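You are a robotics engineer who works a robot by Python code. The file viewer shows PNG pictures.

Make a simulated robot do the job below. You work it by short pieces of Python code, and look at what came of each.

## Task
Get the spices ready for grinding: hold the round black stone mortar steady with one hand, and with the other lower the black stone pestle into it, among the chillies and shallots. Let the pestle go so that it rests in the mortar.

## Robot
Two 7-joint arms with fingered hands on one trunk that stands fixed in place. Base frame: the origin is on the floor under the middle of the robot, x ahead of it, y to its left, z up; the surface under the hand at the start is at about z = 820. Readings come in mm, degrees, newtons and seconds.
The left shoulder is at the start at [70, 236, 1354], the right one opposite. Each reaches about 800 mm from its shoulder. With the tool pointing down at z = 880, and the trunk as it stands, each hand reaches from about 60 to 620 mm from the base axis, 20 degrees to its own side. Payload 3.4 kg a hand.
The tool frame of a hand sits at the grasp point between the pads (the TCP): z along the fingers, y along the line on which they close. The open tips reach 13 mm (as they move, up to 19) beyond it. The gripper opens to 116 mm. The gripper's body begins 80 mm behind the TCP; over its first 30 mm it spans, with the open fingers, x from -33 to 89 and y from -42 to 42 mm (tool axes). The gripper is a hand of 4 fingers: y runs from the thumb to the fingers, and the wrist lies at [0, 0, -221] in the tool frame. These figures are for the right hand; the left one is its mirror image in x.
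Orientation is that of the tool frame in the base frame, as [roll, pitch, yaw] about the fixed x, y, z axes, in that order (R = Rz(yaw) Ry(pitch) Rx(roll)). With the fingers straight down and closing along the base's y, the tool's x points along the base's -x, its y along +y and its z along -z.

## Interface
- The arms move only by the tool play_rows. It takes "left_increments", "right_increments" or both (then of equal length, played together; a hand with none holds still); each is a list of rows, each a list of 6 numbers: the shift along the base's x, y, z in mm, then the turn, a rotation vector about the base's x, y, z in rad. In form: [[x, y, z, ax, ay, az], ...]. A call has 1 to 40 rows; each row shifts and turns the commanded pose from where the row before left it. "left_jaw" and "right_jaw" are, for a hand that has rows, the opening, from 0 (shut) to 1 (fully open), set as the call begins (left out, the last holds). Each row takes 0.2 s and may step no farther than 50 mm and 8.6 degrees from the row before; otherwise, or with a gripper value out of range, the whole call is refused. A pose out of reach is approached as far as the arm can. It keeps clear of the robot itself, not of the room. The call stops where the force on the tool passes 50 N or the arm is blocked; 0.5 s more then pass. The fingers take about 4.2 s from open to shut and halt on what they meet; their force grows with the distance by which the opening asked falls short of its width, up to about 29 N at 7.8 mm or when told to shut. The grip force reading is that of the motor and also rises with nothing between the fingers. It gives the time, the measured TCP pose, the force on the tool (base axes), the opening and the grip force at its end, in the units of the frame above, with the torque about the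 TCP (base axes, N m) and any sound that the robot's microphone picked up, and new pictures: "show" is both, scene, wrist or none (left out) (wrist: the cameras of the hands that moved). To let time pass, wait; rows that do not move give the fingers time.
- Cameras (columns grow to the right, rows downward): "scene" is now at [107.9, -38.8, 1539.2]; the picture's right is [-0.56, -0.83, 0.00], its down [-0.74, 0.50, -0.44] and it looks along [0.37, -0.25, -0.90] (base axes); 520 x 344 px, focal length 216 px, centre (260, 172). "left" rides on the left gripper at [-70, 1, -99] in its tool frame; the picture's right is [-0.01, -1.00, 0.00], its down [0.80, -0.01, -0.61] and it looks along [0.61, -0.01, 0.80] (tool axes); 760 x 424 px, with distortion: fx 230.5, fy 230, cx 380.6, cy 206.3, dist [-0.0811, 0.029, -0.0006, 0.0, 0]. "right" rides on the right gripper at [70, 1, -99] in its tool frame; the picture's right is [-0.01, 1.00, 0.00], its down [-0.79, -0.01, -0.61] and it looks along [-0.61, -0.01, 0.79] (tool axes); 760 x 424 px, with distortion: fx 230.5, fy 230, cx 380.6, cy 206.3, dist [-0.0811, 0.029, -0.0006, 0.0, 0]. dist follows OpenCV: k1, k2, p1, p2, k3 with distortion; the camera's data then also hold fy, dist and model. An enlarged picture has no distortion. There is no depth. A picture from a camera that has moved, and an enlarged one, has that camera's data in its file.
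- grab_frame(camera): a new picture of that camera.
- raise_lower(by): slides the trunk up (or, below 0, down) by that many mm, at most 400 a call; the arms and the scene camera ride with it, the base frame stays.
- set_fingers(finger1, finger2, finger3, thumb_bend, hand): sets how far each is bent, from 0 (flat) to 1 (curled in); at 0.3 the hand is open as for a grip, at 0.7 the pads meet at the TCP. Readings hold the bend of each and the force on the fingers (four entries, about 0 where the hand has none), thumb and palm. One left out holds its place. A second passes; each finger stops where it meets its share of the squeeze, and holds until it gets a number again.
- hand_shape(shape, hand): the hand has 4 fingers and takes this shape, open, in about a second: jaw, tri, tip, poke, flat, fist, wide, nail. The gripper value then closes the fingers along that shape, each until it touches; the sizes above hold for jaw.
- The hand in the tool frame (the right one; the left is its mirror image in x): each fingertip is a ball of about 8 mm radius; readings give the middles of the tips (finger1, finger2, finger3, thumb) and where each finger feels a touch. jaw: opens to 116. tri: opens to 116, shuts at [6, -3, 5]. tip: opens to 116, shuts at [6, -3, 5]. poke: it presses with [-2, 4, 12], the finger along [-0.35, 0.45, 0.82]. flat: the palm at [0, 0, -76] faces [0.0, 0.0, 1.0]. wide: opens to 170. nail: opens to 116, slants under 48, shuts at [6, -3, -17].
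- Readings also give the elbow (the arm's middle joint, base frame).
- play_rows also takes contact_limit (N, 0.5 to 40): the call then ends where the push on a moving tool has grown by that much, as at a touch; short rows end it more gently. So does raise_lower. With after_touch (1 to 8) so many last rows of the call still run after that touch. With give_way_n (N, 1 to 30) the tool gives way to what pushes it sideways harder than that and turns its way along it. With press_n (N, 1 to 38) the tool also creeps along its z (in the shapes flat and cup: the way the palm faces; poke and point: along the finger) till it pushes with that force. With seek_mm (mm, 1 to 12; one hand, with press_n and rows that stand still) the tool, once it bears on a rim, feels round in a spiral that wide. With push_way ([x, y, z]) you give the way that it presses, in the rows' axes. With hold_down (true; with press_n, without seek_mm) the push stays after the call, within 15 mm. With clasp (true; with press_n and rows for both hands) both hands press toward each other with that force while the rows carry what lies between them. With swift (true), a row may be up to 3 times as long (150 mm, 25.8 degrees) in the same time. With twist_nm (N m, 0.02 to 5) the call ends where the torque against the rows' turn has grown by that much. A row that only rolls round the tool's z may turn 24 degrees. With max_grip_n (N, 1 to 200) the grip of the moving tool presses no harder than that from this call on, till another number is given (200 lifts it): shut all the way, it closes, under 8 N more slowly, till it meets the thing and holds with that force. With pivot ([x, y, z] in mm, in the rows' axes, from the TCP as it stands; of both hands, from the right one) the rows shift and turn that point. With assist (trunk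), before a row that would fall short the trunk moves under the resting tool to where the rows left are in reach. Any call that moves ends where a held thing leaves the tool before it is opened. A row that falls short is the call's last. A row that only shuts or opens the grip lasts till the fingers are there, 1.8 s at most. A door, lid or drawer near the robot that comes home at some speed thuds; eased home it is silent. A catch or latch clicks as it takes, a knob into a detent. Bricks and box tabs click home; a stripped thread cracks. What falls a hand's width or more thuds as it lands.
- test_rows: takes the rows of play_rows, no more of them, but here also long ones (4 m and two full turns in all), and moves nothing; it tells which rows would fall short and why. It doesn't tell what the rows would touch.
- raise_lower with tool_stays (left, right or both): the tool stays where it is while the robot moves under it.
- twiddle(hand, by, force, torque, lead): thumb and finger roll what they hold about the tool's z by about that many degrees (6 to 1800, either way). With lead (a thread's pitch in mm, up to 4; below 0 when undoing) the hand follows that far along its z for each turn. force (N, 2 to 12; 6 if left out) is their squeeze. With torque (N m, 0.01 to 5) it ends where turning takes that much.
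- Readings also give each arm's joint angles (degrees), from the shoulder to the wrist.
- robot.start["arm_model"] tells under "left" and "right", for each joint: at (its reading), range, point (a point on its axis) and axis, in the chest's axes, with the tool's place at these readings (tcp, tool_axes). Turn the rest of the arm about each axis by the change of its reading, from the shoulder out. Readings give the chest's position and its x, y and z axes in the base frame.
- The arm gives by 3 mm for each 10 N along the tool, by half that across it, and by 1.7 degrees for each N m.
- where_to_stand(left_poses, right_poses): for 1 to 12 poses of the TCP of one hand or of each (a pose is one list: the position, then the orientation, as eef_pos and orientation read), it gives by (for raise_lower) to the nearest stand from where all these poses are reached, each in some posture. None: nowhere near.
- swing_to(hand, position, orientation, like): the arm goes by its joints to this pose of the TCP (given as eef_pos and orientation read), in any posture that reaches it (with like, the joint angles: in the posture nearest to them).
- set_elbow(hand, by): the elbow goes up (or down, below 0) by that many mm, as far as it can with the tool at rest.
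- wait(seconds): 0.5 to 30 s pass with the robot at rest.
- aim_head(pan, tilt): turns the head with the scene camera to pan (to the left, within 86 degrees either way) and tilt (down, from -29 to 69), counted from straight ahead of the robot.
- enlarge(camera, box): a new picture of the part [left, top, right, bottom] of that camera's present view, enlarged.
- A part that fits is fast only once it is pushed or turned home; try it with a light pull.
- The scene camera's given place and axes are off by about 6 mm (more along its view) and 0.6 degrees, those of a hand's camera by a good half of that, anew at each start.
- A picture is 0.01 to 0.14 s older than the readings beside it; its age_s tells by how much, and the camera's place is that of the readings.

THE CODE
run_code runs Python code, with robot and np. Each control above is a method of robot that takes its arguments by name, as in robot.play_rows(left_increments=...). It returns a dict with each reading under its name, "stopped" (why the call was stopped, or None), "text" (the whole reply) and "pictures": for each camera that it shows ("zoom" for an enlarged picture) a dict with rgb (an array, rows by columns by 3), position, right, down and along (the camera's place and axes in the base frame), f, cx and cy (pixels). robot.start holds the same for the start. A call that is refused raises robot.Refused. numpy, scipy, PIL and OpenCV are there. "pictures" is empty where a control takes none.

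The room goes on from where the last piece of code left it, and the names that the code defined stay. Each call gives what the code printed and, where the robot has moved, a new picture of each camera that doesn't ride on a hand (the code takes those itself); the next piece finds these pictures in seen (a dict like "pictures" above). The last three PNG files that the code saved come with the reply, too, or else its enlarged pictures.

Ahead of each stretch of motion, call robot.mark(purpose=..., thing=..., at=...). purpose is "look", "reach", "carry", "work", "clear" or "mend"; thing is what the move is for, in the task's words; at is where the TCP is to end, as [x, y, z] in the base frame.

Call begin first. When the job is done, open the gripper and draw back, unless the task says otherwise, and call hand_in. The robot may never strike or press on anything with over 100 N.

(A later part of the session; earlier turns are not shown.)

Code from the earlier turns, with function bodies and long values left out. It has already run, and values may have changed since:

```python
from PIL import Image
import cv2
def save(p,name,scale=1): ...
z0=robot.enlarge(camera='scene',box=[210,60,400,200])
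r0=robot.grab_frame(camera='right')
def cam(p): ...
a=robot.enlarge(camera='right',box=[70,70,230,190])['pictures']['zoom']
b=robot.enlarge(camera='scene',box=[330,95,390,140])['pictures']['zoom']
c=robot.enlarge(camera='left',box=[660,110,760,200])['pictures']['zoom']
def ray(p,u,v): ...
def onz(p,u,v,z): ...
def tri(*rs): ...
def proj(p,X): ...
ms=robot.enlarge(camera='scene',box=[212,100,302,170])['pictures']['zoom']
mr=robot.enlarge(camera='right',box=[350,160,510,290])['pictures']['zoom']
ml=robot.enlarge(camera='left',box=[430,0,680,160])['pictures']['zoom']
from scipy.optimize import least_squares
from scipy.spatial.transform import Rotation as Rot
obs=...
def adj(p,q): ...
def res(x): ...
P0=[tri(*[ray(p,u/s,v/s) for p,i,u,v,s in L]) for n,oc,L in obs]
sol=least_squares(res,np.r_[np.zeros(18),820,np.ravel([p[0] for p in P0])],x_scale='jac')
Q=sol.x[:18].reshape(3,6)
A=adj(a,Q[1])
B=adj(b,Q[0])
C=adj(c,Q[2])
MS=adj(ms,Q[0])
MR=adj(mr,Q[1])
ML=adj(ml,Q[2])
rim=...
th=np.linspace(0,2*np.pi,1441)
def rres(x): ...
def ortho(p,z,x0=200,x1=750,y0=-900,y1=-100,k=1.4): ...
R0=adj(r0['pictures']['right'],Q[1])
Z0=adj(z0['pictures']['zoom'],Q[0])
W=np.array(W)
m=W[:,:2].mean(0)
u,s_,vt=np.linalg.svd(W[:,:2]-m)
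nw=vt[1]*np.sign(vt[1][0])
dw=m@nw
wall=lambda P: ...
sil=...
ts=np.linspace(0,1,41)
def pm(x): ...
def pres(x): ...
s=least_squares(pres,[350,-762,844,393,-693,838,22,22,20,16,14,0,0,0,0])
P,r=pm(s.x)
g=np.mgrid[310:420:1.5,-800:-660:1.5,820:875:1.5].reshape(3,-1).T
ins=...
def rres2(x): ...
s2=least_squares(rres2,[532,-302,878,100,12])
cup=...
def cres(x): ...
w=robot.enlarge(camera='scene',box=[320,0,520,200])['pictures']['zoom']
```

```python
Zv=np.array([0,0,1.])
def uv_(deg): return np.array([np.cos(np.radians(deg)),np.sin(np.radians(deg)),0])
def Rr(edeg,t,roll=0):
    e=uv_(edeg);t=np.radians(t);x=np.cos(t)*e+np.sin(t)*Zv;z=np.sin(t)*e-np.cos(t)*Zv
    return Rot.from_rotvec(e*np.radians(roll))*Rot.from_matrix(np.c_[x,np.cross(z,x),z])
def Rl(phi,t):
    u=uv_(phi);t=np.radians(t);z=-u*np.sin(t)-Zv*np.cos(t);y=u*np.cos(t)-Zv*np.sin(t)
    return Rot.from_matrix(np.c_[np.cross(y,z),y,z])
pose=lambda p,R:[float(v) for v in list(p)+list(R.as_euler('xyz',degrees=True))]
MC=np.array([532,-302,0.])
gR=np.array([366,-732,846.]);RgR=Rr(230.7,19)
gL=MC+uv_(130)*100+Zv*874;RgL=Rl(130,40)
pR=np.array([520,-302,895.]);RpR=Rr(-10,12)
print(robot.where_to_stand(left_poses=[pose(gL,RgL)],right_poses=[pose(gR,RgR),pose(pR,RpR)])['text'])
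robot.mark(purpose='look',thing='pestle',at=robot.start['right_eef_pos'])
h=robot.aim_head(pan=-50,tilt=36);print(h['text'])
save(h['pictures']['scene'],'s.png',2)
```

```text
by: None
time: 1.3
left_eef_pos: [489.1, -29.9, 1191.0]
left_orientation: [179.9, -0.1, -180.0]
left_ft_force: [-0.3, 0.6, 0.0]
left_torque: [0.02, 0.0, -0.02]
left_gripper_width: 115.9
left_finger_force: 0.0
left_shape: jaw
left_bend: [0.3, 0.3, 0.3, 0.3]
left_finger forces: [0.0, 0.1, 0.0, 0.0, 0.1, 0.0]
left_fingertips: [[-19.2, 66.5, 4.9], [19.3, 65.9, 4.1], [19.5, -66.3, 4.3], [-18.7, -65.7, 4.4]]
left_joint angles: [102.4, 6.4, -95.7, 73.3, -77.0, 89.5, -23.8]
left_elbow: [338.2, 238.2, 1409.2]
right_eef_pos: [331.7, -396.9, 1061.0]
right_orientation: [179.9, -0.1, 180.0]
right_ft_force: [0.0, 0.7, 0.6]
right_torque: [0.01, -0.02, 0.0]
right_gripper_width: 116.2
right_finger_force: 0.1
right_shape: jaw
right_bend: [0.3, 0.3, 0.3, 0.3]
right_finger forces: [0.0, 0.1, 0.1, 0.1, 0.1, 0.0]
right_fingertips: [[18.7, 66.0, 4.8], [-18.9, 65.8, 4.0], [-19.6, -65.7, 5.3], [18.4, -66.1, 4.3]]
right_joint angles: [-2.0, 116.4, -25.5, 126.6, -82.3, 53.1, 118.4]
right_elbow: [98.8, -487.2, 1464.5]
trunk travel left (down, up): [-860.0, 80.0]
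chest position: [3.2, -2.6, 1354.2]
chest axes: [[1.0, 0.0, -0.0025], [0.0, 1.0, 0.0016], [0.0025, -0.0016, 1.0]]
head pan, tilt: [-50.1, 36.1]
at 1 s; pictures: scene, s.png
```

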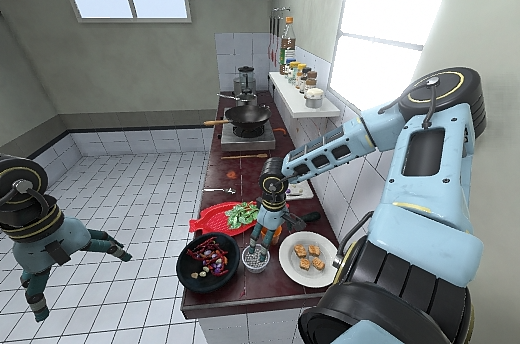

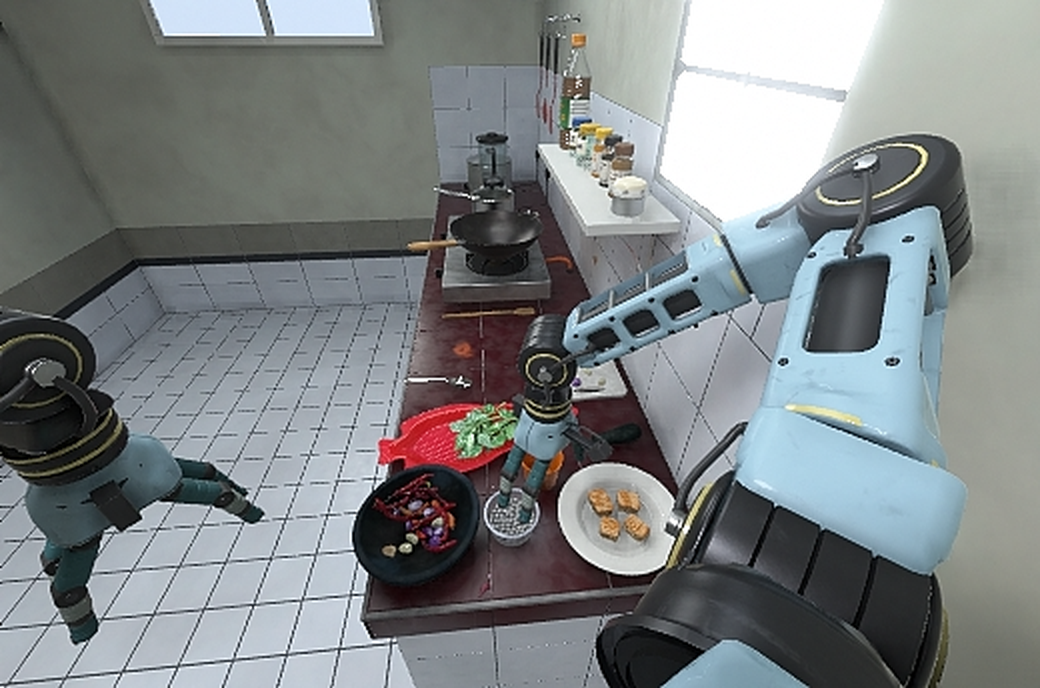

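```python
S1=h['pictures']['scene']
def onwall(p,u,v,off=0):
    o,d=ray(p,u,v);t=(dw+off-o[:2]@nw)/(d[:2]@nw);return o+t*d
print('shelf',onwall(S1,681/2,223/2),'window',onwall(S1,657/2,180/2))
def wts(**k):
    try: return robot.where_to_stand(**k)['text']
    except robot.Refused as e: return str(e)
print('L',wts(left_poses=[pose(gL,RgL)]));print('place',wts(right_poses=[pose(pR,RpR)]))
for t in(15,20,25,30):
    for roll in(0,-8,8,15):
        R=Rr(230.7,t,roll);w_=gR-221*R.as_matrix()[:,2]
        print(t,roll,w_.round(),round(np.hypot(w_[0]-70,w_[1]+236)),wts(right_poses=[pose(gR,R)]))
```

```text
shelf [ 391.8405353  -885.21041333 1276.14292662] window [ 499.88869221 -992.14658898 1313.82254199]
L by: -300.0
place by: -100.0
15 0 [ 402. -688. 1059.] 561 by: None
15 -8 [ 425. -707. 1057.] 590 by: None
15 8 [ 379. -669. 1057.] 532 by: -300.0
15 15 [ 359. -653. 1052.] 507 by: -300.0
20 0 [ 414. -674. 1054.] 556 by: None
20 -8 [ 436. -692. 1052.] 585 by: None
20 8 [ 392. -655. 1052.] 528 by: -300.0
20 15 [ 372. -639. 1047.] 504 by: -300.0
25 0 [ 425. -660. 1046.] 553 by: None
25 -8 [ 447. -677. 1044.] 580 by: None
25 8 [ 404. -642. 1044.] 526 by: -300.0
25 15 [ 385. -627. 1039.] 502 by: -300.0
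30 0 [ 436. -646. 1037.] 550 by: -300.0
30 -8 [ 457. -663. 1036.] 576 by: None
30 8 [ 415. -630. 1036.] 524 by: -300.0
30 15 [ 398. -615. 1031.] 501 by: -300.0
at 1 s; pictures: scene
```

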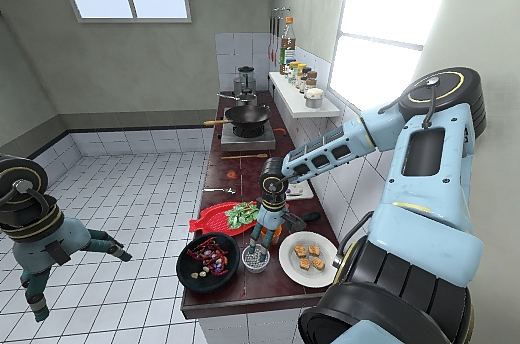

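```python
AM=robot.start['arm_model']
CH=np.array(robot.start['chest position']);CA=np.array(robot.start['chest axes']).T
def fk(hand,q,dz=0):
    m=AM[hand];R=np.eye(3);t=np.zeros(3);pts=[];axs=[]
    for i in range(7):
        p=np.array(m['point'][i]);ax=np.array(m['axis'][i]);ax/=np.linalg.norm(ax)
        pts.append(R@p+t);axs.append(R@ax)
        Ri=Rot.from_rotvec(ax*np.radians(q[i]-m['at'][i])).as_matrix()
        t=t+R@(p-Ri@p);R=R@Ri
    o=CH+[0,0,dz]
    return CA@(R@np.array(m['tcp'])+t)+o,Rot.from_matrix(CA@R@np.array(m['tool_axes']).T),np.array(pts)@CA.T+o,np.array(axs)@CA.T
def ik(hand,q,p,R,dz=0,n=60):
    q=np.array(q,float);rg=np.array(AM[hand]['range'])
    for _ in range(n):
        P,Rc,pts,axs=fk(hand,q,dz)
        e=np.r_[(p-P)/1000,0.3*(R*Rc.inv()).as_rotvec()]
        if np.linalg.norm(e)<1e-4:break
        J=np.vstack([np.cross(axs,(P-pts)/1000).T,0.3*axs.T])
        for _ in range(2):
            dq=np.degrees(J.T@np.linalg.solve(J@J.T+1e-4*np.eye(6),e))
            bad=((q<=rg[:,0])&(dq<0))|((q>=rg[:,1])&(dq>0));J[:,bad]=0
        q=np.clip(q+dq*min(1,5/max(abs(dq).max(),1e-9)),rg[:,0],rg[:,1])
    return q,np.linalg.norm(e)*1000,pts
for phi in(110,130,150):
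    for t in(30,40,50):
        print(phi,t,wts(left_poses=[pose(MC+uv_(phi)*100+Zv*874,Rl(phi,t))]))
for j4 in(2,10,20,30,40): 
    q=list(AM['right']['at']);q[3]=j4;pts=fk('right',q)[2];print(j4,np.linalg.norm(pts[5]-pts[1]))
RgR=Rr(230.7,19,6)
print(wts(left_poses=[pose(gL,RgL)],right_poses=[pose(gR,RgR),pose(pR,RpR)]))
def cur(st,hand): return np.array(st[hand+'_eef_pos'],float),Rot.from_euler('xyz',st[hand+'_orientation'],degrees=True)
def sim(hand,q,way,N=12,show=3):
    for (p0,R0_,d0),(p1,R1,d1) in zip(way[:-1],way[1:]):
        rv=(R1*R0_.inv()).as_rotvec()
        for i in range(1,N+1):
            s=i/N;q,e,pts=ik(hand,q,p0+(p1-p0)*s,Rot.from_rotvec(rv*s)*R0_,d0+(d1-d0)*s)
            if i%show==0: print(i,q.round(),round(e,1),'elb',pts[3].round(),'wall',wall(pts[3]).round())
        print()
    return q
zR=RgR.as_matrix()[:,2];zL=RgL.as_matrix()[:,2]
D=-270
sim('right',h['right_joint angles'],[(*cur(h,'right'),0),(np.array([400,-600,1230.]),RgR,0),(np.array([400,-600,1230.+D]),RgR,D),(gR-zR*70,RgR,D),(gR,RgR,D),(gR-zR*110,RgR,D),(pR+Zv*60,RpR,D)])
sim('left',h['left_joint angles'],[(*cur(h,'left'),0),(cur(h,'left')[0]+Zv*D,cur(h,'left')[1],D),(gL-zL*70,RgL,D),(gL,RgL,D)],show=4)
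```

```text
110 30 by: -300.0
110 40 by: -300.0
110 50 by: -300.0
130 30 by: -300.0
130 40 by: -300.0
130 50 by: -200.0
150 30 by: -300.0
150 40 by: -300.0
150 50 by: -300.0
2 577.7953664456019
10 579.6915623953643
20 578.1010718806257
30 572.1227230896973
40 561.8023848436762
by: -300.0
3 [ -1. 117. -21. 116. -76.  64.  96.] 0.0 elb [  99. -485. 1468.] wall 78.0
6 [ -3. 117. -15. 106. -74.  74.  76.] 0.1 elb [ 104. -483. 1472.] wall 84.0
9 [ -8. 119.  -8.  95. -75.  81.  57.] 0.1 elb [ 117. -478. 1478.] wall 96.0
12 [-15. 122.  -1.  83. -76.  84.  36.] 0.1 elb [ 134. -470. 1485.] wall 114.0

3 [-15. 122.  -1.  83. -76.  84.  36.] 0.1 elb [ 134. -470. 1418.] wall 114.0
6 [-15. 122.  -1.  83. -76.  84.  36.] 0.1 elb [ 134. -470. 1350.] wall 114.0
9 [-15. 122.  -1.  83. -76.  84.  36.] 0.1 elb [ 134. -470. 1283.] wall 114.0
12 [-15. 122.  -1.  83. -76.  84.  36.] 0.1 elb [ 134. -470. 1215.] wall 114.0

3 [-16. 119.  -3.  79. -77.  82.  32.] 0.0 elb [ 133. -475. 1205.] wall 109.0
6 [-18. 117.  -3.  74. -78.  81.  28.] 0.0 elb [ 135. -480. 1195.] wall 107.0
9 [-21. 116.  -2.  68. -78.  79.  24.] 0.0 elb [ 139. -484. 1183.] wall 107.0
12 [-27. 114.   0.  62. -77.  77.  19.] 0.0 elb [ 146. -486. 1172.] wall 111.0

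3 [-29. 113.   1.  61. -77.  75.  18.] 0.1 elb [ 148. -488. 1165.] wall 111.0
6 [-33. 112.   2.  59. -77.  73.  18.] 0.0 elb [ 151. -489. 1157.] wall 112.0
9 [-37. 112.   3.  58. -76.  70.  17.] 0.0 elb [ 155. -490. 1150.] wall 114.0
12 [-41. 112.   5.  56. -74.  68.  16.] 0.0 elb [ 159. -490. 1142.] wall 117.0

3 [-34. 112.   2.  59. -76.  72.  18.] 0.0 elb [ 152. -489. 1154.] wall 113.0
6 [-29. 113.   1.  61. -77.  75.  18.] 0.0 elb [ 148. -487. 1165.] wall 111.0
9 [-25. 115.  -0.  62. -77.  78.  19.] 0.0 elb [ 145. -484. 1176.] wall 111.0
12 [-23. 117.  -0.  63. -77.  81.  19.] 0.1 elb [ 144. -481. 1187.] wall 113.0

3 [ -9. 117.  -3.  87. -82.  79.  10.] 0.0 elb [ 117. -481. 1201.] wall 94.0
6 [-12. 119.   6. 100. -80.  76.  -5.] 0.0 elb [ 125. -475. 1210.] wall 104.0
9 [-23. 124.  20. 104. -74.  71. -23.] 0.0 elb [ 157. -457. 1223.] wall 139.0
12 [-36. 133.  34.  99. -66.  67. -47.] 0.0 elb [ 206. -425. 1232.] wall 197.0

4 [102.   6. -96.  72. -77.  90. -24.] 0.0 elb [ 339.  235. 1319.] wall 759.0
8 [102.   6. -96.  72. -77.  90. -24.] 0.0 elb [ 339.  235. 1229.] wall 759.0
12 [102.   6. -96.  72. -77.  90. -24.] 0.0 elb [ 339.  235. 1139.] wall 759.0

4 [102.   8. -94.  83. -81.  76.  -3.] 0.0 elb [ 340.  247. 1137.] wall 768.0
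8 [102.   8. -95.  92. -92.  62.  23.] 0.0 elb [ 339.  245. 1138.] wall 766.0
12 [ 102.    3.  -98.   98. -112.   55.   57.] 0.0 elb [ 339.  220. 1138.] wall 749.0

4 [ 100.   -0.  -99.   94. -113.   53.   56.] 0.1 elb [ 340.  207. 1127.] wall 740.0
8 [  98.   -3. -101.   89. -114.   51.   55.] 0.1 elb [ 340.  194. 1116.] wall 730.0
12 [  95.   -6. -102.   84. -115.   49.   53.] 0.1 elb [ 339.  180. 1104.] wall 720.0
at 1 s; pictures: scene
```

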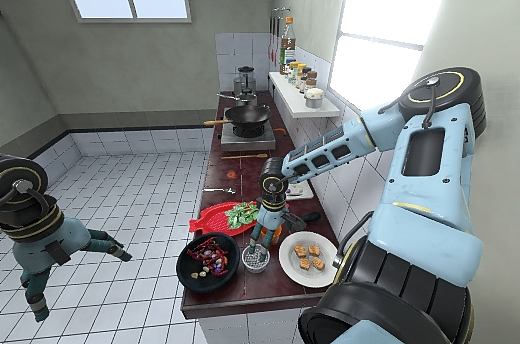

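```python
def rows_of(Ps,Rs):
    return [[float(v) for v in np.r_[Ps[i+1]-Ps[i],(Rs[i+1]*Rs[i].inv()).as_rotvec()]] for i in range(len(Ps)-1)]
def bez(pts,s):
    pts=[np.array(p,float) for p in pts]
    while len(pts)>1: pts=[p*(1-s)+q*s for p,q in zip(pts[:-1],pts[1:])]
    return pts[0]
def path(pts,Ra,Rb,n,r0=0,r1=1):
    ss=np.linspace(0,1,n+1);ss=0.3*ss+0.7*(3*ss**2-2*ss**3);rv=(Rb*Ra.inv()).as_rotvec()
    return [bez(pts,s) for s in ss],[Rot.from_rotvec(rv*np.clip((s-r0)/(r1-r0),0,1))*Ra for s in ss]
p0,R0r=cur(h,'right');pl0,R0l=cur(h,'left')
for D in(-200,-250,-290):
  for roll in(0,4):
    R=Rr(230.7,19,roll);z_=R.as_matrix()[:,2];up=-D*Zv
    Ps=[p0,gR-z_*150,gR-z_*150+up,gR+up,gR-z_*110+up,pR+Zv*60+up,pR+up];Rs=[R0r,R,R,R,R,RpR,RpR]
    Pl=[pl0,gL-zL*70+up,gL-zL*70+up]+[gL+up]*4;Rl_=[R0l]+[RgL]*6
    print(D,roll,robot.test_rows(right_increments=rows_of(Ps,Rs),left_increments=rows_of(Pl,Rl_))['text'])
R=Rr(230.7,19,3);z_=R.as_matrix()[:,2];D=-250
sim('right',h['right_joint angles'],[(p0,R0r,0),(gR-z_*150,R,0),(gR-z_*150,R,D),(gR,R,D)],show=2)
```

```text
-200 0 every row is in reach
left fingertips at the last pose, as now bent (base frame): [[452.0, -175.0, 1028.0], [423.0, -200.0, 1028.0], [488.0, -277.0, 1113.0], [517.0, -253.0, 1113.0]]
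right fingertips at the last pose, as now bent (base frame): [[527.0, -369.0, 1095.0], [490.0, -362.0, 1087.0], [513.0, -232.0, 1087.0], [549.0, -239.0, 1095.0]]
-200 4 every row is in reach
left fingertips at the last pose, as now bent (base frame): [[452.0, -175.0, 1028.0], [423.0, -200.0, 1028.0], [488.0, -277.0, 1113.0], [517.0, -253.0, 1113.0]]
right fingertips at the last pose, as now bent (base frame): [[527.0, -369.0, 1095.0], [490.0, -362.0, 1087.0], [513.0, -232.0, 1087.0], [549.0, -239.0, 1095.0]]
-250 0 every row is in reach
left fingertips at the last pose, as now bent (base frame): [[452.0, -175.0, 1078.0], [423.0, -200.0, 1078.0], [488.0, -277.0, 1163.0], [517.0, -253.0, 1163.0]]
right fingertips at the last pose, as now bent (base frame): [[527.0, -369.0, 1145.0], [490.0, -362.0, 1137.0], [513.0, -232.0, 1137.0], [549.0, -239.0, 1145.0]]
-250 4 every row is in reach
left fingertips at the last pose, as now bent (base frame): [[452.0, -175.0, 1078.0], [423.0, -200.0, 1078.0], [488.0, -277.0, 1163.0], [517.0, -253.0, 1163.0]]
right fingertips at the last pose, as now bent (base frame): [[527.0, -369.0, 1145.0], [490.0, -362.0, 1137.0], [513.0, -232.0, 1137.0], [549.0, -239.0, 1145.0]]
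-290 0 every row is in reach
left fingertips at the last pose, as now bent (base frame): [[452.0, -175.0, 1118.0], [423.0, -200.0, 1118.0], [488.0, -277.0, 1203.0], [517.0, -253.0, 1203.0]]
right fingertips at the last pose, as now bent (base frame): [[527.0, -369.0, 1185.0], [490.0, -362.0, 1177.0], [513.0, -232.0, 1177.0], [549.0, -239.0, 1185.0]]
-290 4 every row is in reach
left fingertips at the last pose, as now bent (base frame): [[452.0, -175.0, 1118.0], [423.0, -200.0, 1118.0], [488.0, -277.0, 1203.0], [517.0, -253.0, 1203.0]]
right fingertips at the last pose, as now bent (base frame): [[527.0, -369.0, 1185.0], [490.0, -362.0, 1177.0], [513.0, -232.0, 1177.0], [549.0, -239.0, 1185.0]]
2 [ -7. 112. -23. 116. -82.  58. 102.] 0.0 elb [ 107. -495. 1441.] wall 77.0
4 [-13. 107. -17. 105. -84.  63.  87.] 0.0 elb [ 112. -501. 1416.] wall 76.0
6 [-28. 101.  -1.  94. -88.  68.  72.] 0.0 elb [ 120. -505. 1388.] wall 79.0
8 [-47. 107.  10.  81. -81.  63.  56.] 0.0 elb [ 153. -496. 1392.] wall 108.0
10 [-64. 113.  17.  66. -73.  59.  39.] 0.0 elb [ 186. -484. 1381.] wall 140.0
12 [-66. 122.   2.  58. -55.  49.  23.] 19.9 elb [ 223. -462. 1391.] wall 182.0

2 [-66. 124.   3.  53. -51.  56.  18.] 0.0 elb [ 222. -462. 1350.] wall 181.0
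4 [-55. 124.  -2.  57. -54.  60.  18.] 0.0 elb [ 210. -464. 1334.] wall 172.0
6 [-46. 124.  -6.  59. -56.  64.  17.] 0.0 elb [ 199. -464. 1314.] wall 164.0
8 [-39. 126.  -8.  59. -56.  69.  16.] 0.0 elb [ 191. -461. 1291.] wall 160.0
10 [-34. 127.  -9.  58. -56.  73.  14.] 0.0 elb [ 185. -457. 1264.] wall 159.0
12 [-31. 129.  -9.  55. -55.  79.  11.] 0.0 elb [ 182. -451. 1234.] wall 161.0

2 [-33. 127.  -9.  56. -56.  76.  12.] 0.0 elb [ 182. -456. 1226.] wall 157.0
4 [-35. 126.  -9.  56. -56.  73.  12.] 0.0 elb [ 183. -461. 1215.] wall 154.0
6 [-38. 124.  -9.  55. -56.  70.  12.] 0.0 elb [ 185. -466. 1204.] wall 152.0
8 [-42. 122.  -7.  54. -56.  68.  11.] 0.0 elb [ 187. -469. 1192.] wall 152.0
10 [-47. 121.  -5.  52. -55.  65.  10.] 0.0 elb [ 191. -472. 1178.] wall 152.0
12 [-53. 120.  -2.  49. -54.  63.   9.] 0.0 elb [ 195. -474. 1163.] wall 154.0
at 1 s; pictures: scene
```

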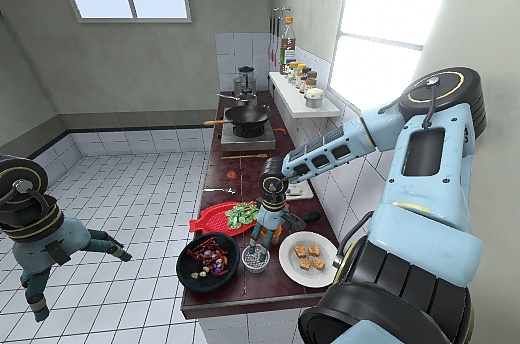

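```python
D=-250
RgR=Rr(230.7,18,2);zR=RgR.as_matrix()[:,2]
CMD={'right':(p0,R0r),'left':(pl0,R0l)}
def brief(st,hands=('left','right')):
    print('t',st['time'],'stopped',st['stopped'],'chest',st['chest position'],{k:st[k] for k in st if 'sound' in k})
    for hd in hands:
        print(hd,*[f"{k}={st[hd+'_'+k]}" for k in('eef_pos','orientation','ft_force','torque','gripper_width','finger_force','finger forces','joint angles','elbow')],sep='\n  ')
    print('elbow-wall',wall(st['right_elbow']))
def go(right=None,left=None,**k):
    for hd,pr in(('right',right),('left',left)):
        if pr is not None: k[hd+'_increments']=rows_of(*pr)
    st=robot.play_rows(**k)
    for hd,pr in(('right',right),('left',left)):
        if pr is not None: CMD[hd]=cur(st,hd) if st['stopped'] else (pr[0][-1],pr[1][-1])
    return st
tR=gR-zR*230;tL=gL-zL*75-D*Zv
pr=path([p0,(p0+tR)/2+[25,10,0],tR],R0r,RgR,13);pl=path([pl0,tL],R0l,RgL,13)
print(tR,tL,robot.test_rows(right_increments=rows_of(*pr),left_increments=rows_of(*pl))['text'])
robot.mark(purpose='reach',thing='pestle and mortar',at=[float(v) for v in gR])
st=go(pr,pl,right_jaw=0.6,left_jaw=0.5,show='both');brief(st)
st1=st
save(st['pictures']['right'],'r.png',1.5);save(st['pictures']['left'],'l.png',1.5)
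```

```text
[ 405.10934224 -672.16490897 1064.60974642] [ 436.73304569 -188.46526495 1181.45333323] every row is in reach
left fingertips at the last pose, as now bent (base frame): [[421.0, -138.0, 1136.0], [392.0, -163.0, 1136.0], [457.0, -240.0, 1221.0], [486.0, -216.0, 1221.0]]
right fingertips at the last pose, as now bent (base frame): [[340.0, -644.0, 1064.0], [363.0, -616.0, 1052.0], [466.0, -700.0, 1057.0], [442.0, -728.0, 1069.0]]
t 5.2 stopped None chest [2.8, -3.6, 1354.5] {}
left
  eef_pos=[437.6, -187.7, 1181.9]
  orientation=[-140.1, 0.3, -140.0]
  ft_force=[0.0, 0.5, 0.8]
  torque=[0.01, 0.0, 0.0]
  gripper_width=58.2
  finger_force=0.1
  finger forces=[0.0, 0.1, 0.0, 0.0, 0.1, 0.0]
  joint angles=[100.7, 3.8, -98.8, 100.6, -115.2, 54.9, 58.8]
  elbow=[343.1, 227.5, 1400.0]
right
  eef_pos=[403.8, -670.6, 1064.8]
  orientation=[-177.9, -17.9, -129.9]
  ft_force=[-0.4, 0.8, 0.8]
  torque=[0.01, -0.03, -0.06]
  gripper_width=71.0
  finger_force=0.1
  finger forces=[0.0, 0.0, 0.0, 0.1, 0.1, 0.0]
  joint angles=[-56.9, 116.3, 15.5, 59.0, -70.7, 67.0, 24.1]
  elbow=[192.0, -477.3, 1400.8]
elbow-wall 149.3484286144088
at 5 s; pictures: scene, r.png, l.png
```

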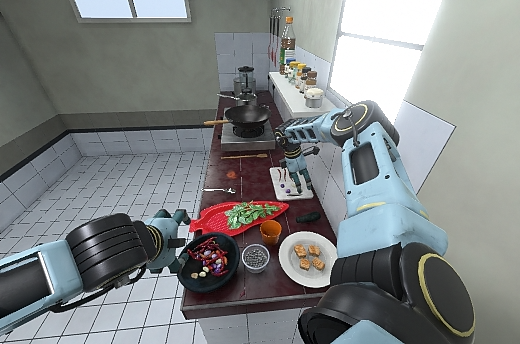

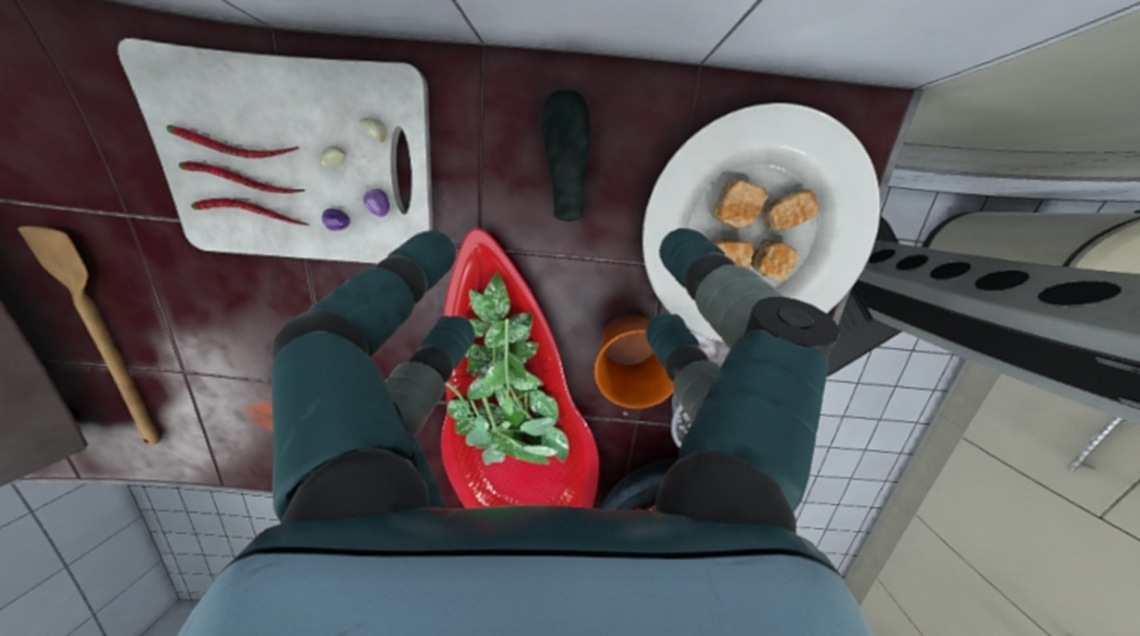

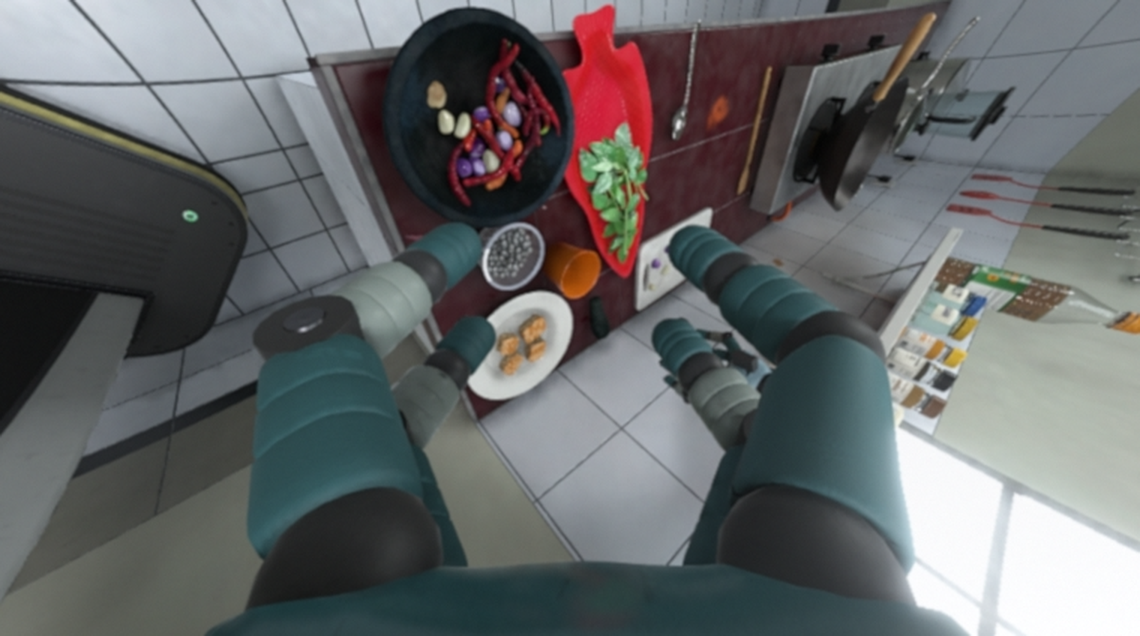

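```python
def axes(p): return np.c_[p['right'],p['down'],p['along']]
QC={n:np.r_[axes(p).T@Q[i,:3],axes(p).T@Q[i,3:]] for n,i,p in(('scene',0,b),('right',1,a),('left',2,c))}
def cal(p,n): return adj(p,np.r_[axes(p)@QC[n][:3],axes(p)@QC[n][3:]])
def zoom(n,box): return cal(robot.enlarge(camera=n,box=box)['pictures']['zoom'],n)
def gsave(p,name,scale=1.5,g=0.7):
    save({'rgb':255*(np.asarray(p['rgb'])/255)**g},name,scale)
A2=zoom('right',[290,20,470,180]);ML2=zoom('left',[220,0,420,160]);B2=zoom('scene',[285,200,335,235])
im=ortho(A2,841,300,440,-820,-650,5)
for p_,r_ in list(zip(P,r))[::10]: cv2.circle(im,(int((-650-p_[1])*5),int((440-p_[0])*5)),int(r_*5),(255,255,255),1)
Image.fromarray(im).save('o1.png');gsave(A2,'a.png');gsave(ML2,'l.png')
```

```text
at 5 s; pictures: o1.png, a.png, l.png
```

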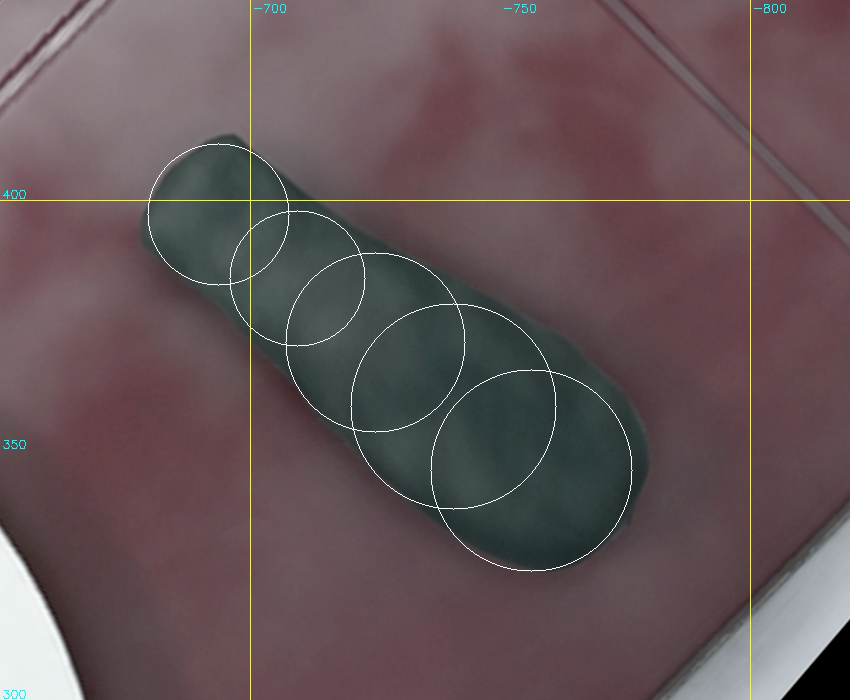

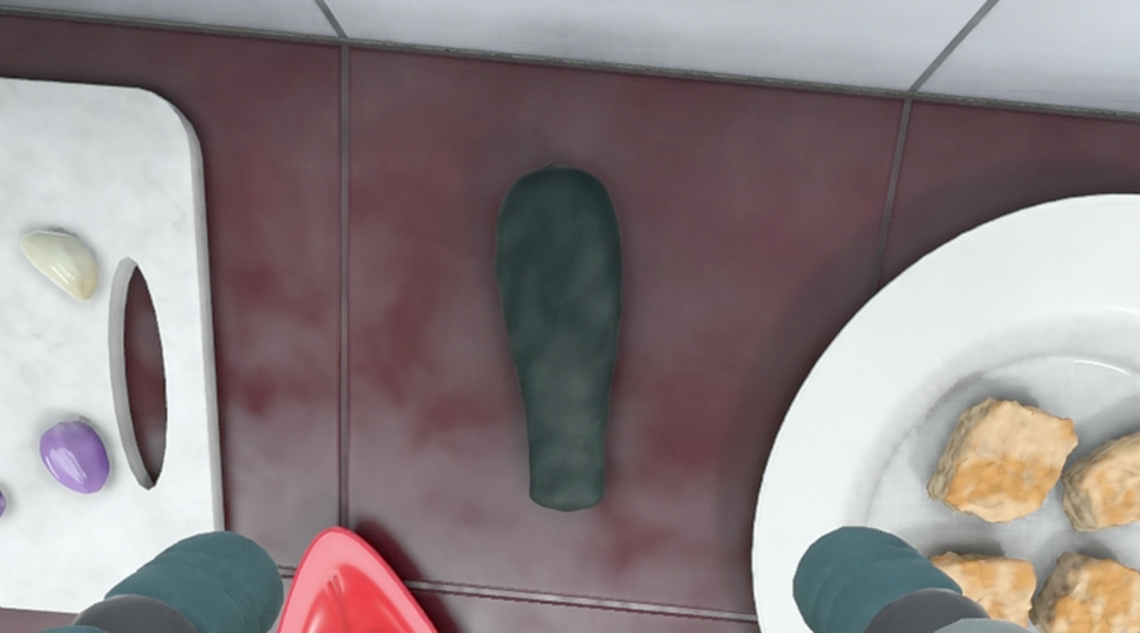

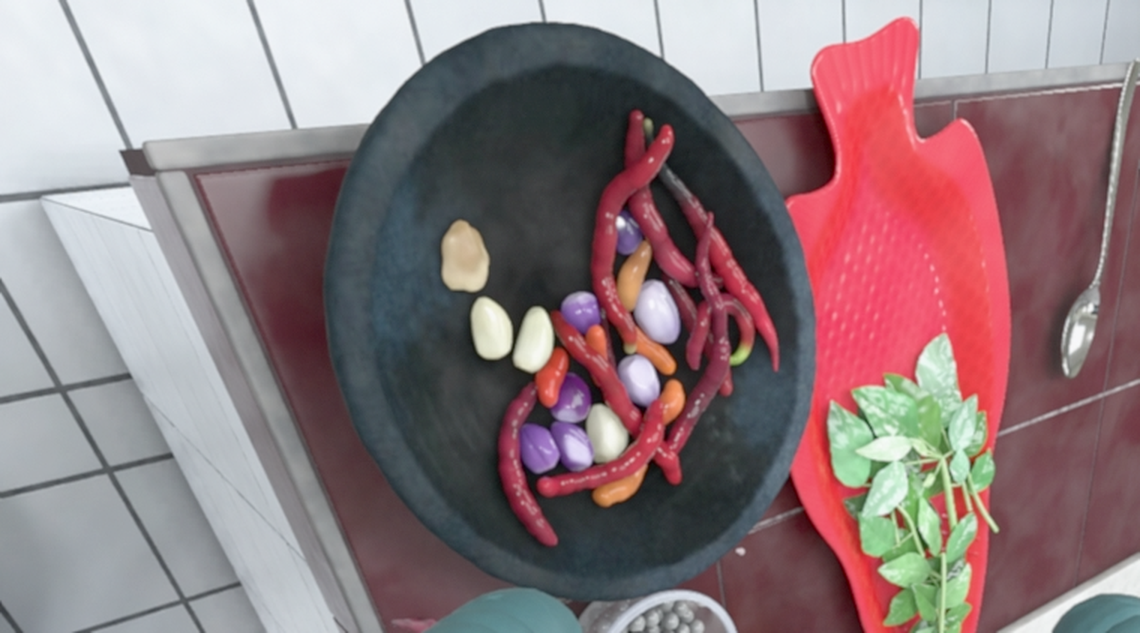

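```python
print('joint',tri(ray(A2,345/1.5,43/1.5),ray(A,190/1.5,310/1.5)),'garlic',tri(ray(ML2,491/1.5,329/1.5),ray(ML,420/1.5,311/1.5),ray(MR,713/1.5,273/1.5)))
robot.mark(purpose='reach',thing='mortar',at=[float(v) for v in gL])
st=robot.raise_lower(by=D,tool_stays='right');brief(st)
CMD['left']=cur(st,'left');CMD['right']=cur(st,'right')
L3=cal(robot.grab_frame(camera='left')['pictures']['left'],'left');gsave(L3,'l.png')
ML3=zoom('left',[200,0,600,260]);gsave(ML3,'l2.png')
S3=zoom('scene',[120,140,260,250]);gsave(S3,'s.png',2)
```

```text
joint (array([ 365.1, -853.7,  824.2]), [0.1, 0.1]) garlic (array([ 512.6, -254.3,  858.6]), [4.8, 3.1, 2.2])
t 9.5 stopped None chest [2.9, -2.1, 1105.6] {}
left
  eef_pos=[436.2, -187.5, 933.0]
  orientation=[-140.0, 0.3, -140.1]
  ft_force=[0.4, 0.4, 0.4]
  torque=[0.0, 0.0, -0.03]
  gripper_width=58.2
  finger_force=0.0
  finger forces=[0.0, 0.1, 0.0, 0.0, 0.0, 0.1]
  joint angles=[100.3, 3.7, -98.8, 100.5, -115.5, 54.9, 58.8]
  elbow=[340.2, 227.9, 1149.9]
right
  eef_pos=[403.1, -671.5, 1066.1]
  orientation=[-177.9, -17.9, -129.9]
  ft_force=[0.4, 0.0, 0.6]
  torque=[0.02, 0.05, -0.01]
  gripper_width=71.0
  finger_force=0.0
  finger forces=[0.0, 0.1, 0.0, 0.0, 0.0, 0.0]
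  joint angles=[-31.7, 125.5, 15.2, 46.5, -72.2, 97.5, 10.7]
  elbow=[182.7, -452.6, 1230.1]
elbow-wall 160.36207823426972
at 10 s; pictures: scene, l.png, l2.png, s.png
```

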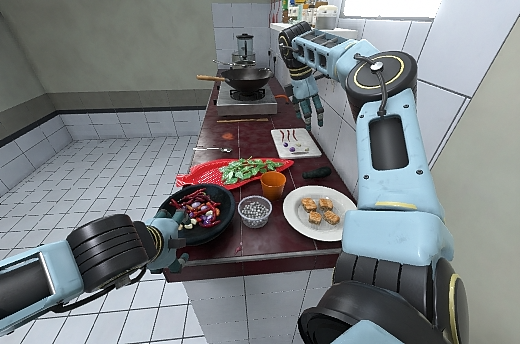

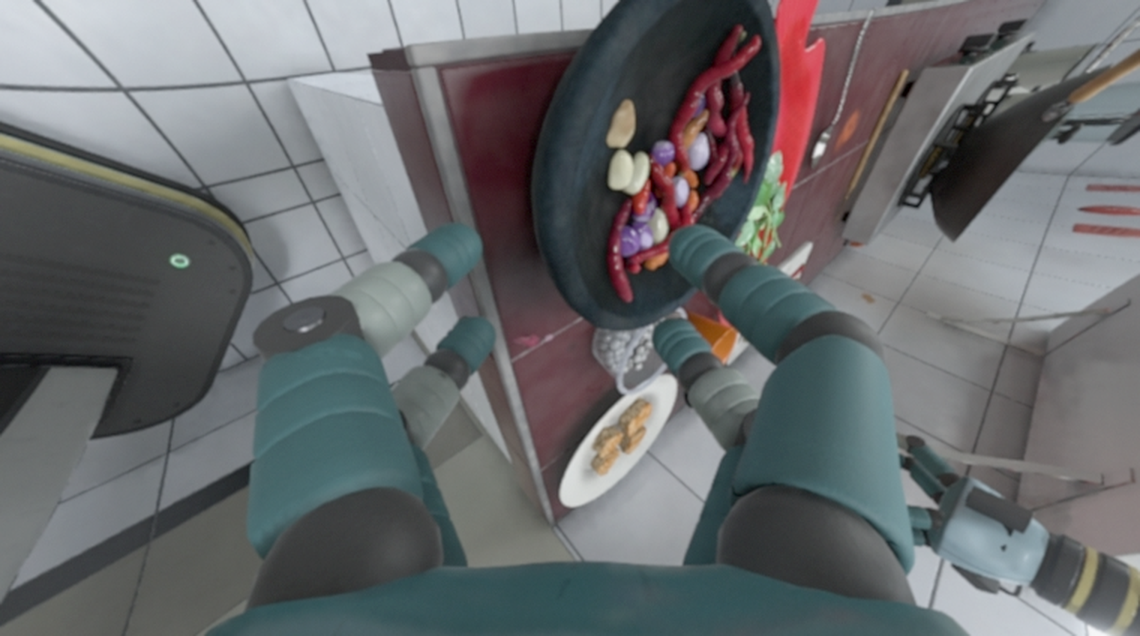

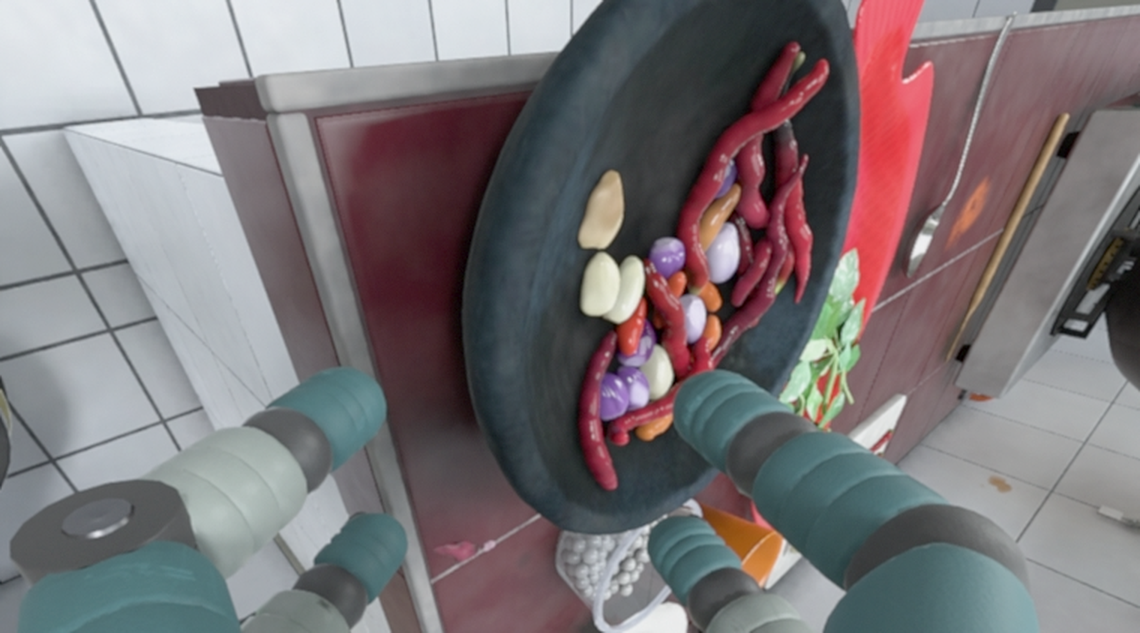

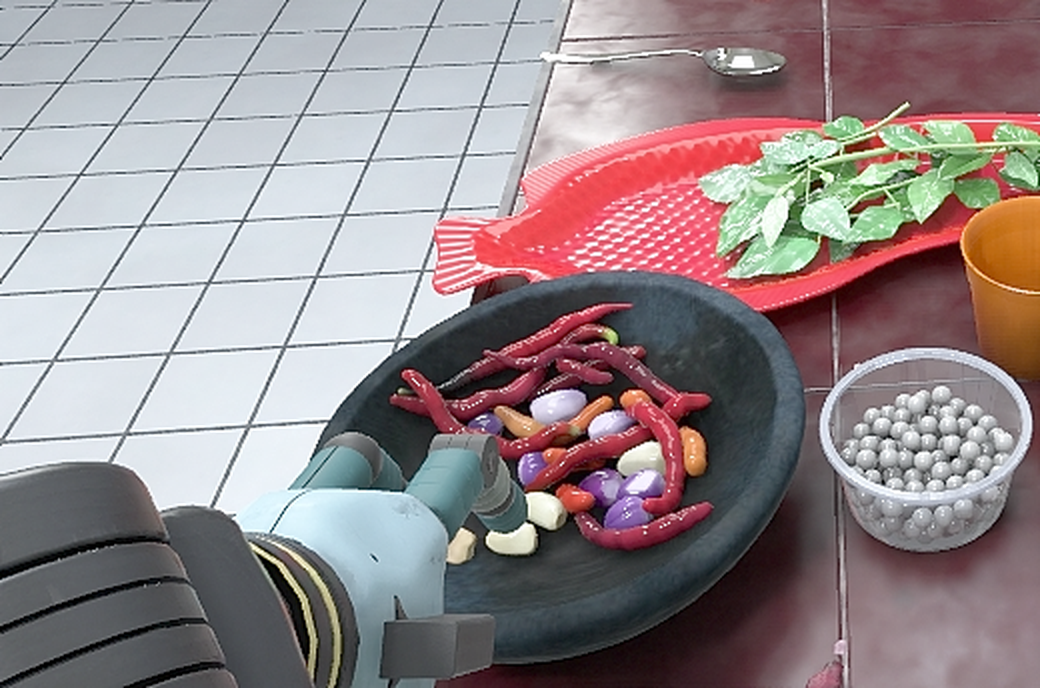

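```python
print(st['left_fingertips'],st['right_fingertips'])
outer=[(ML3,1.5,[(490,450),(472,390),(463,320),(472,255),(495,175)]),(ML2,1.5,[(343,390),(328,335),(324,280),(332,220)]),(ML,1.5,[(272,350),(280,410),(279,280)]),(MS,2,[(330,567),(290,540),(390,588)])]
inner=[(ML3,1.5,[(518,400),(514,340),(520,270),(545,190)]),(ML2,1.5,[(385,385),(373,320),(374,260),(386,205)])]
for nm,LL in(('outer',outer),('inner',inner)):
  for p,s_,L in LL:
    for u,v in L:
        o=[]
        for z in(870,878,886):
            X=onz(p,u/s_,v/s_,z)-MC;o.append((round(np.degrees(np.arctan2(X[1],X[0]))),round(float(np.hypot(*X[:2])),1)))
        print(nm,o)
    print()
for nm,u3,u2 in[('garlic',(599,284),(491,329)),('nut',(603,211),(465,256)),('purple',(667,257),(580,311)),('shallot',(723,252),(657,311)),('chiliend',(611,488),(553,544)),('corner',(316,118),(194,175)),('chili3',(619,440),(541,487)),('midchili end',(650,265),(556,314)),('stem',(697,290),(630,349))]:
    print(nm,tri(ray(ML3,*np.array(u3)/1.5),ray(ML2,*np.array(u2)/1.5)))
```

```text
[[-19.8, 37.6, 4.5], [19.4, 37.1, 4.8], [18.2, -37.0, 5.4], [-19.2, -36.8, 5.0]] [[19.1, 42.8, 4.7], [-18.8, 42.8, 5.1], [-18.8, -42.9, 5.6], [19.6, -43.1, 5.2]]
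outer [(145, 117.7), (142, 122.0), (138, 126.6)]
outer [(132, 120.4), (130, 125.7), (128, 131.2)]
outer [(121, 123.7), (120, 129.4), (119, 135.2)]
outer [(112, 123.5), (112, 129.4), (112, 135.3)]
outer [(102, 122.6), (103, 128.4), (104, 134.3)]

outer [(128, 120.8), (127, 122.7), (127, 124.7)]
outer [(119, 122.5), (119, 124.5), (119, 126.6)]
outer [(111, 123.0), (111, 125.1), (111, 127.2)]
outer [(102, 122.6), (102, 124.6), (103, 126.7)]

outer [(108, 114.9), (107, 117.5), (106, 120.1)]
outer [(121, 115.4), (119, 117.4), (118, 119.5)]
outer [(94, 114.2), (94, 117.1), (93, 120.1)]

outer [(118, 115.8), (120, 119.5), (121, 123.3)]
outer [(109, 114.3), (111, 117.5), (112, 120.9)]
outer [(130, 115.6), (131, 119.9), (132, 124.1)]

inner [(138, 101.3), (135, 107.2), (132, 113.5)]
inner [(125, 102.4), (124, 109.2), (122, 116.1)]
inner [(113, 104.1), (113, 111.2), (113, 118.2)]
inner [(100, 103.8), (101, 110.6), (102, 117.5)]

inner [(128, 105.1), (127, 107.4), (126, 109.7)]
inner [(116, 106.5), (115, 108.9), (115, 111.3)]
inner [(105, 107.4), (105, 109.8), (105, 112.2)]
inner [(95, 107.8), (96, 110.1), (96, 112.3)]

garlic (array([ 510.3, -247. ,  864.6]), [0.5, 0.5])
nut (array([ 525.7, -225.1,  869.7]), [0.7, 0.7])
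purple (array([ 540.4, -277.5,  862.5]), [0.5, 0.5])
shallot (array([ 562.7, -307.9,  865.2]), [0.5, 0.5])
chiliend (array([ 445.5, -305.9,  880.5]), [0.8, 0.8])
corner (array([ 496.4, -151.3,  824.5]), [0.5, 0.5])
chili3 (array([ 465.1, -287.3,  882.6]), [0.6, 0.6])
midchili end (array([ 531.9, -268.4,  864. ]), [1.0, 1.0])
stem (array([ 541.3, -303.8,  866.5]), [0.3, 0.3])
at 10 s; pictures: none, as the robot has not moved
```

```python
names=['scene','right','left']
obs2=[
('joint',1,[(A,1,190,310,1.5),(B,0,836,215,2),(C,2,897,312,1.5),(A2,1,345,45,1.5)]),
('speck',1,[(MS,0,843,283,2),(MR,1,155,190,1.5),(ML2,2,741,551,1.5)]),
('pink',1,[(MS,0,748,646,2),(ML,2,423,563,1.5),(ML3,2,488,546,1.5),(S3,0,840,647,2)]),
('tip',0,[(MS,0,578,158,2),(MR,1,371,439,1.5),(ML,2,840,111,1.5),(ML2,2,777,371,1.5),(ML3,2,797,302,1.5),(S3,0,632,306,2)]),
('garlic',0,[(MS,0,407,441,2),(MR,1,713,273,1.5),(ML,2,420,311,1.5),(ML2,2,491,329,1.5),(ML3,2,599,284,1.5)]),
('chiliend',0,[(MS,0,636,465,2),(MR,1,583,152,1.5),(ML,2,513,473,1.5),(ML2,2,553,544,1.5),(ML3,2,611,488,1.5),(S3,0,711,507,2)]),
('shallot',0,[(MS,0,473,277,2),(MR,1,526,378,1.5),(ML,2,626,158,1.5),(ML2,2,657,311,1.5),(ML3,2,721,252,1.5),(S3,0,558,407,2)]),
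('shallot2',0,[(MS,0,558,412,2),(MR,1,575,231,1.5),(ML,2,522,365,1.5),(ML2,2,572,447,1.5)]),
('corner',1,[(MS,0,226,641,2),(ML,2,170,328,1.5),(ML2,2,194,175,1.5),(ML3,2,316,118,1.5)]),
('nut',0,[(MS,0,338,436,2),(ML,2,387,270,1.5),(ML2,2,465,256,1.5),(ML3,2,603,211,1.5)]),
('chili3',0,[(MS,0,563,446,2),(MR,1,636,205,1.5),(ML,2,490,432,1.5),(ML2,2,541,487,1.5),(ML3,2,619,440,1.5),(S3,0,647,507,2)]),
]
def ca(p,q): return adj(p,np.r_[axes(p)@q[:3],axes(p)@q[3:]])
def res2(x):
    dQ=x[:18].reshape(3,6); zc=x[18]; P_=x[19:].reshape(-1,3); r=[]
    for (n,oc,L),X in zip(obs2,P_):
        for p,i,u,v,s in L:
            o,d=ray(ca(p,dQ[i]),u/s,v/s); w=(X-o)/np.linalg.norm(X-o)
            r+=list((w-d)/0.002)
        if oc: r.append((X[2]-zc)/1)
    T=dQ+np.array([QC[n] for n in names])
    r+=list(T[0,:3]/5)+list(T[0,3:]/0.008)
    for i in(1,2): r+=list(T[i,:3]/2.5)+list(T[i,3:]/0.005)
    return np.array(r)
sol2=least_squares(res2,np.r_[np.zeros(18),sol.x[18:]],x_scale='jac')
dQ=sol2.x[:18].reshape(3,6);np.set_printoptions(suppress=True)
print((dQ+np.array([QC[n] for n in names])).round(4),sol2.x[18],sol2.cost)
for o,p in zip(obs2,sol2.x[19:].reshape(-1,3)): print(o[0],p.round(1))
for i,n in enumerate(names): QC[n]=QC[n]+dQ[i]
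for i,L in enumerate([(B,MS,S3,B2,Z0),(A,A2,MR,R0),(C,ML,ML2,ML3,L3)]):
    for p in L: p.update(ca(p,dQ[i]))
for nm,LL in(('outer',outer),('inner',inner)):
  for p,s_,L in LL:
    for u,v in L[:3]:
        o=[]
        for z in(870,878,886):
            X=onz(p,u/s_,v/s_,z)-MC;o.append((round(np.degrees(np.arctan2(X[1],X[0]))),round(float(np.hypot(*X[:2])),1)))
        print(nm,o)
    print()
rim+= [(ML2,1.5,[(324,280),(360,140),(430,60),(540,22),(650,53),(750,150),(816,330),(790,470),(710,570),(600,601),(480,566),(385,475)]),(ML3,1.5,[(463,320),(520,110),(860,130),(835,270),(600,533),(520,497)]),(S3,0+2,[(805,415),(750,308),(630,270),(480,300),(370,370),(740,560),(620,640),(520,663)])]
s2=least_squares(rres2,[532,-302,878,100,12]);print(s2.x.round(1),np.round(s2.fun,1))
sil.append((A2,1.5,[(556,165),(515,182),(497,235),(500,300),(517,380),(528,440),(530,495),(567,512),(604,497),(607,430),(617,350),(622,260),(612,205),(590,175)])))
ZC=sol2.x[18]
def pres(x):
    P,r=pm(x);o_=[]
    for j,(p,s,L) in enumerate(sil):
        off=np.r_[x[11+2*(j-1):13+2*(j-1)],0] if j in(1,2) else np.zeros(3)
        for u,v in L:
            o,d=ray(p,u/s,v/s); o_.append(np.min(np.linalg.norm(np.cross(P+off-o,d),axis=1)-r))
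    o_.append(2*(np.min(P[:,2]-r)-ZC)); o_+=list(x[11:]/4)
    return o_
s=least_squares(pres,[346,-756,844,397,-693,838,21,21,18,14,14,0,0,0,0]);print(s.x.round(1),np.abs(s.fun).max());P,r=pm(s.x)
```

```text
Traceback (most recent call last):
  File "code15", line 45
    sil.append((A2,1.5,[(556,165),(515,182),(497,235),(500,300),(517,380),(528,440),(530,495),(567,512),(604,497),(607,430),(617,350),(622,260),(612,205),(590,175)])))
                                                                                                                                                                      ^
SyntaxError: unmatched ')'
at 10 s; pictures: none, as the robot has not moved
```

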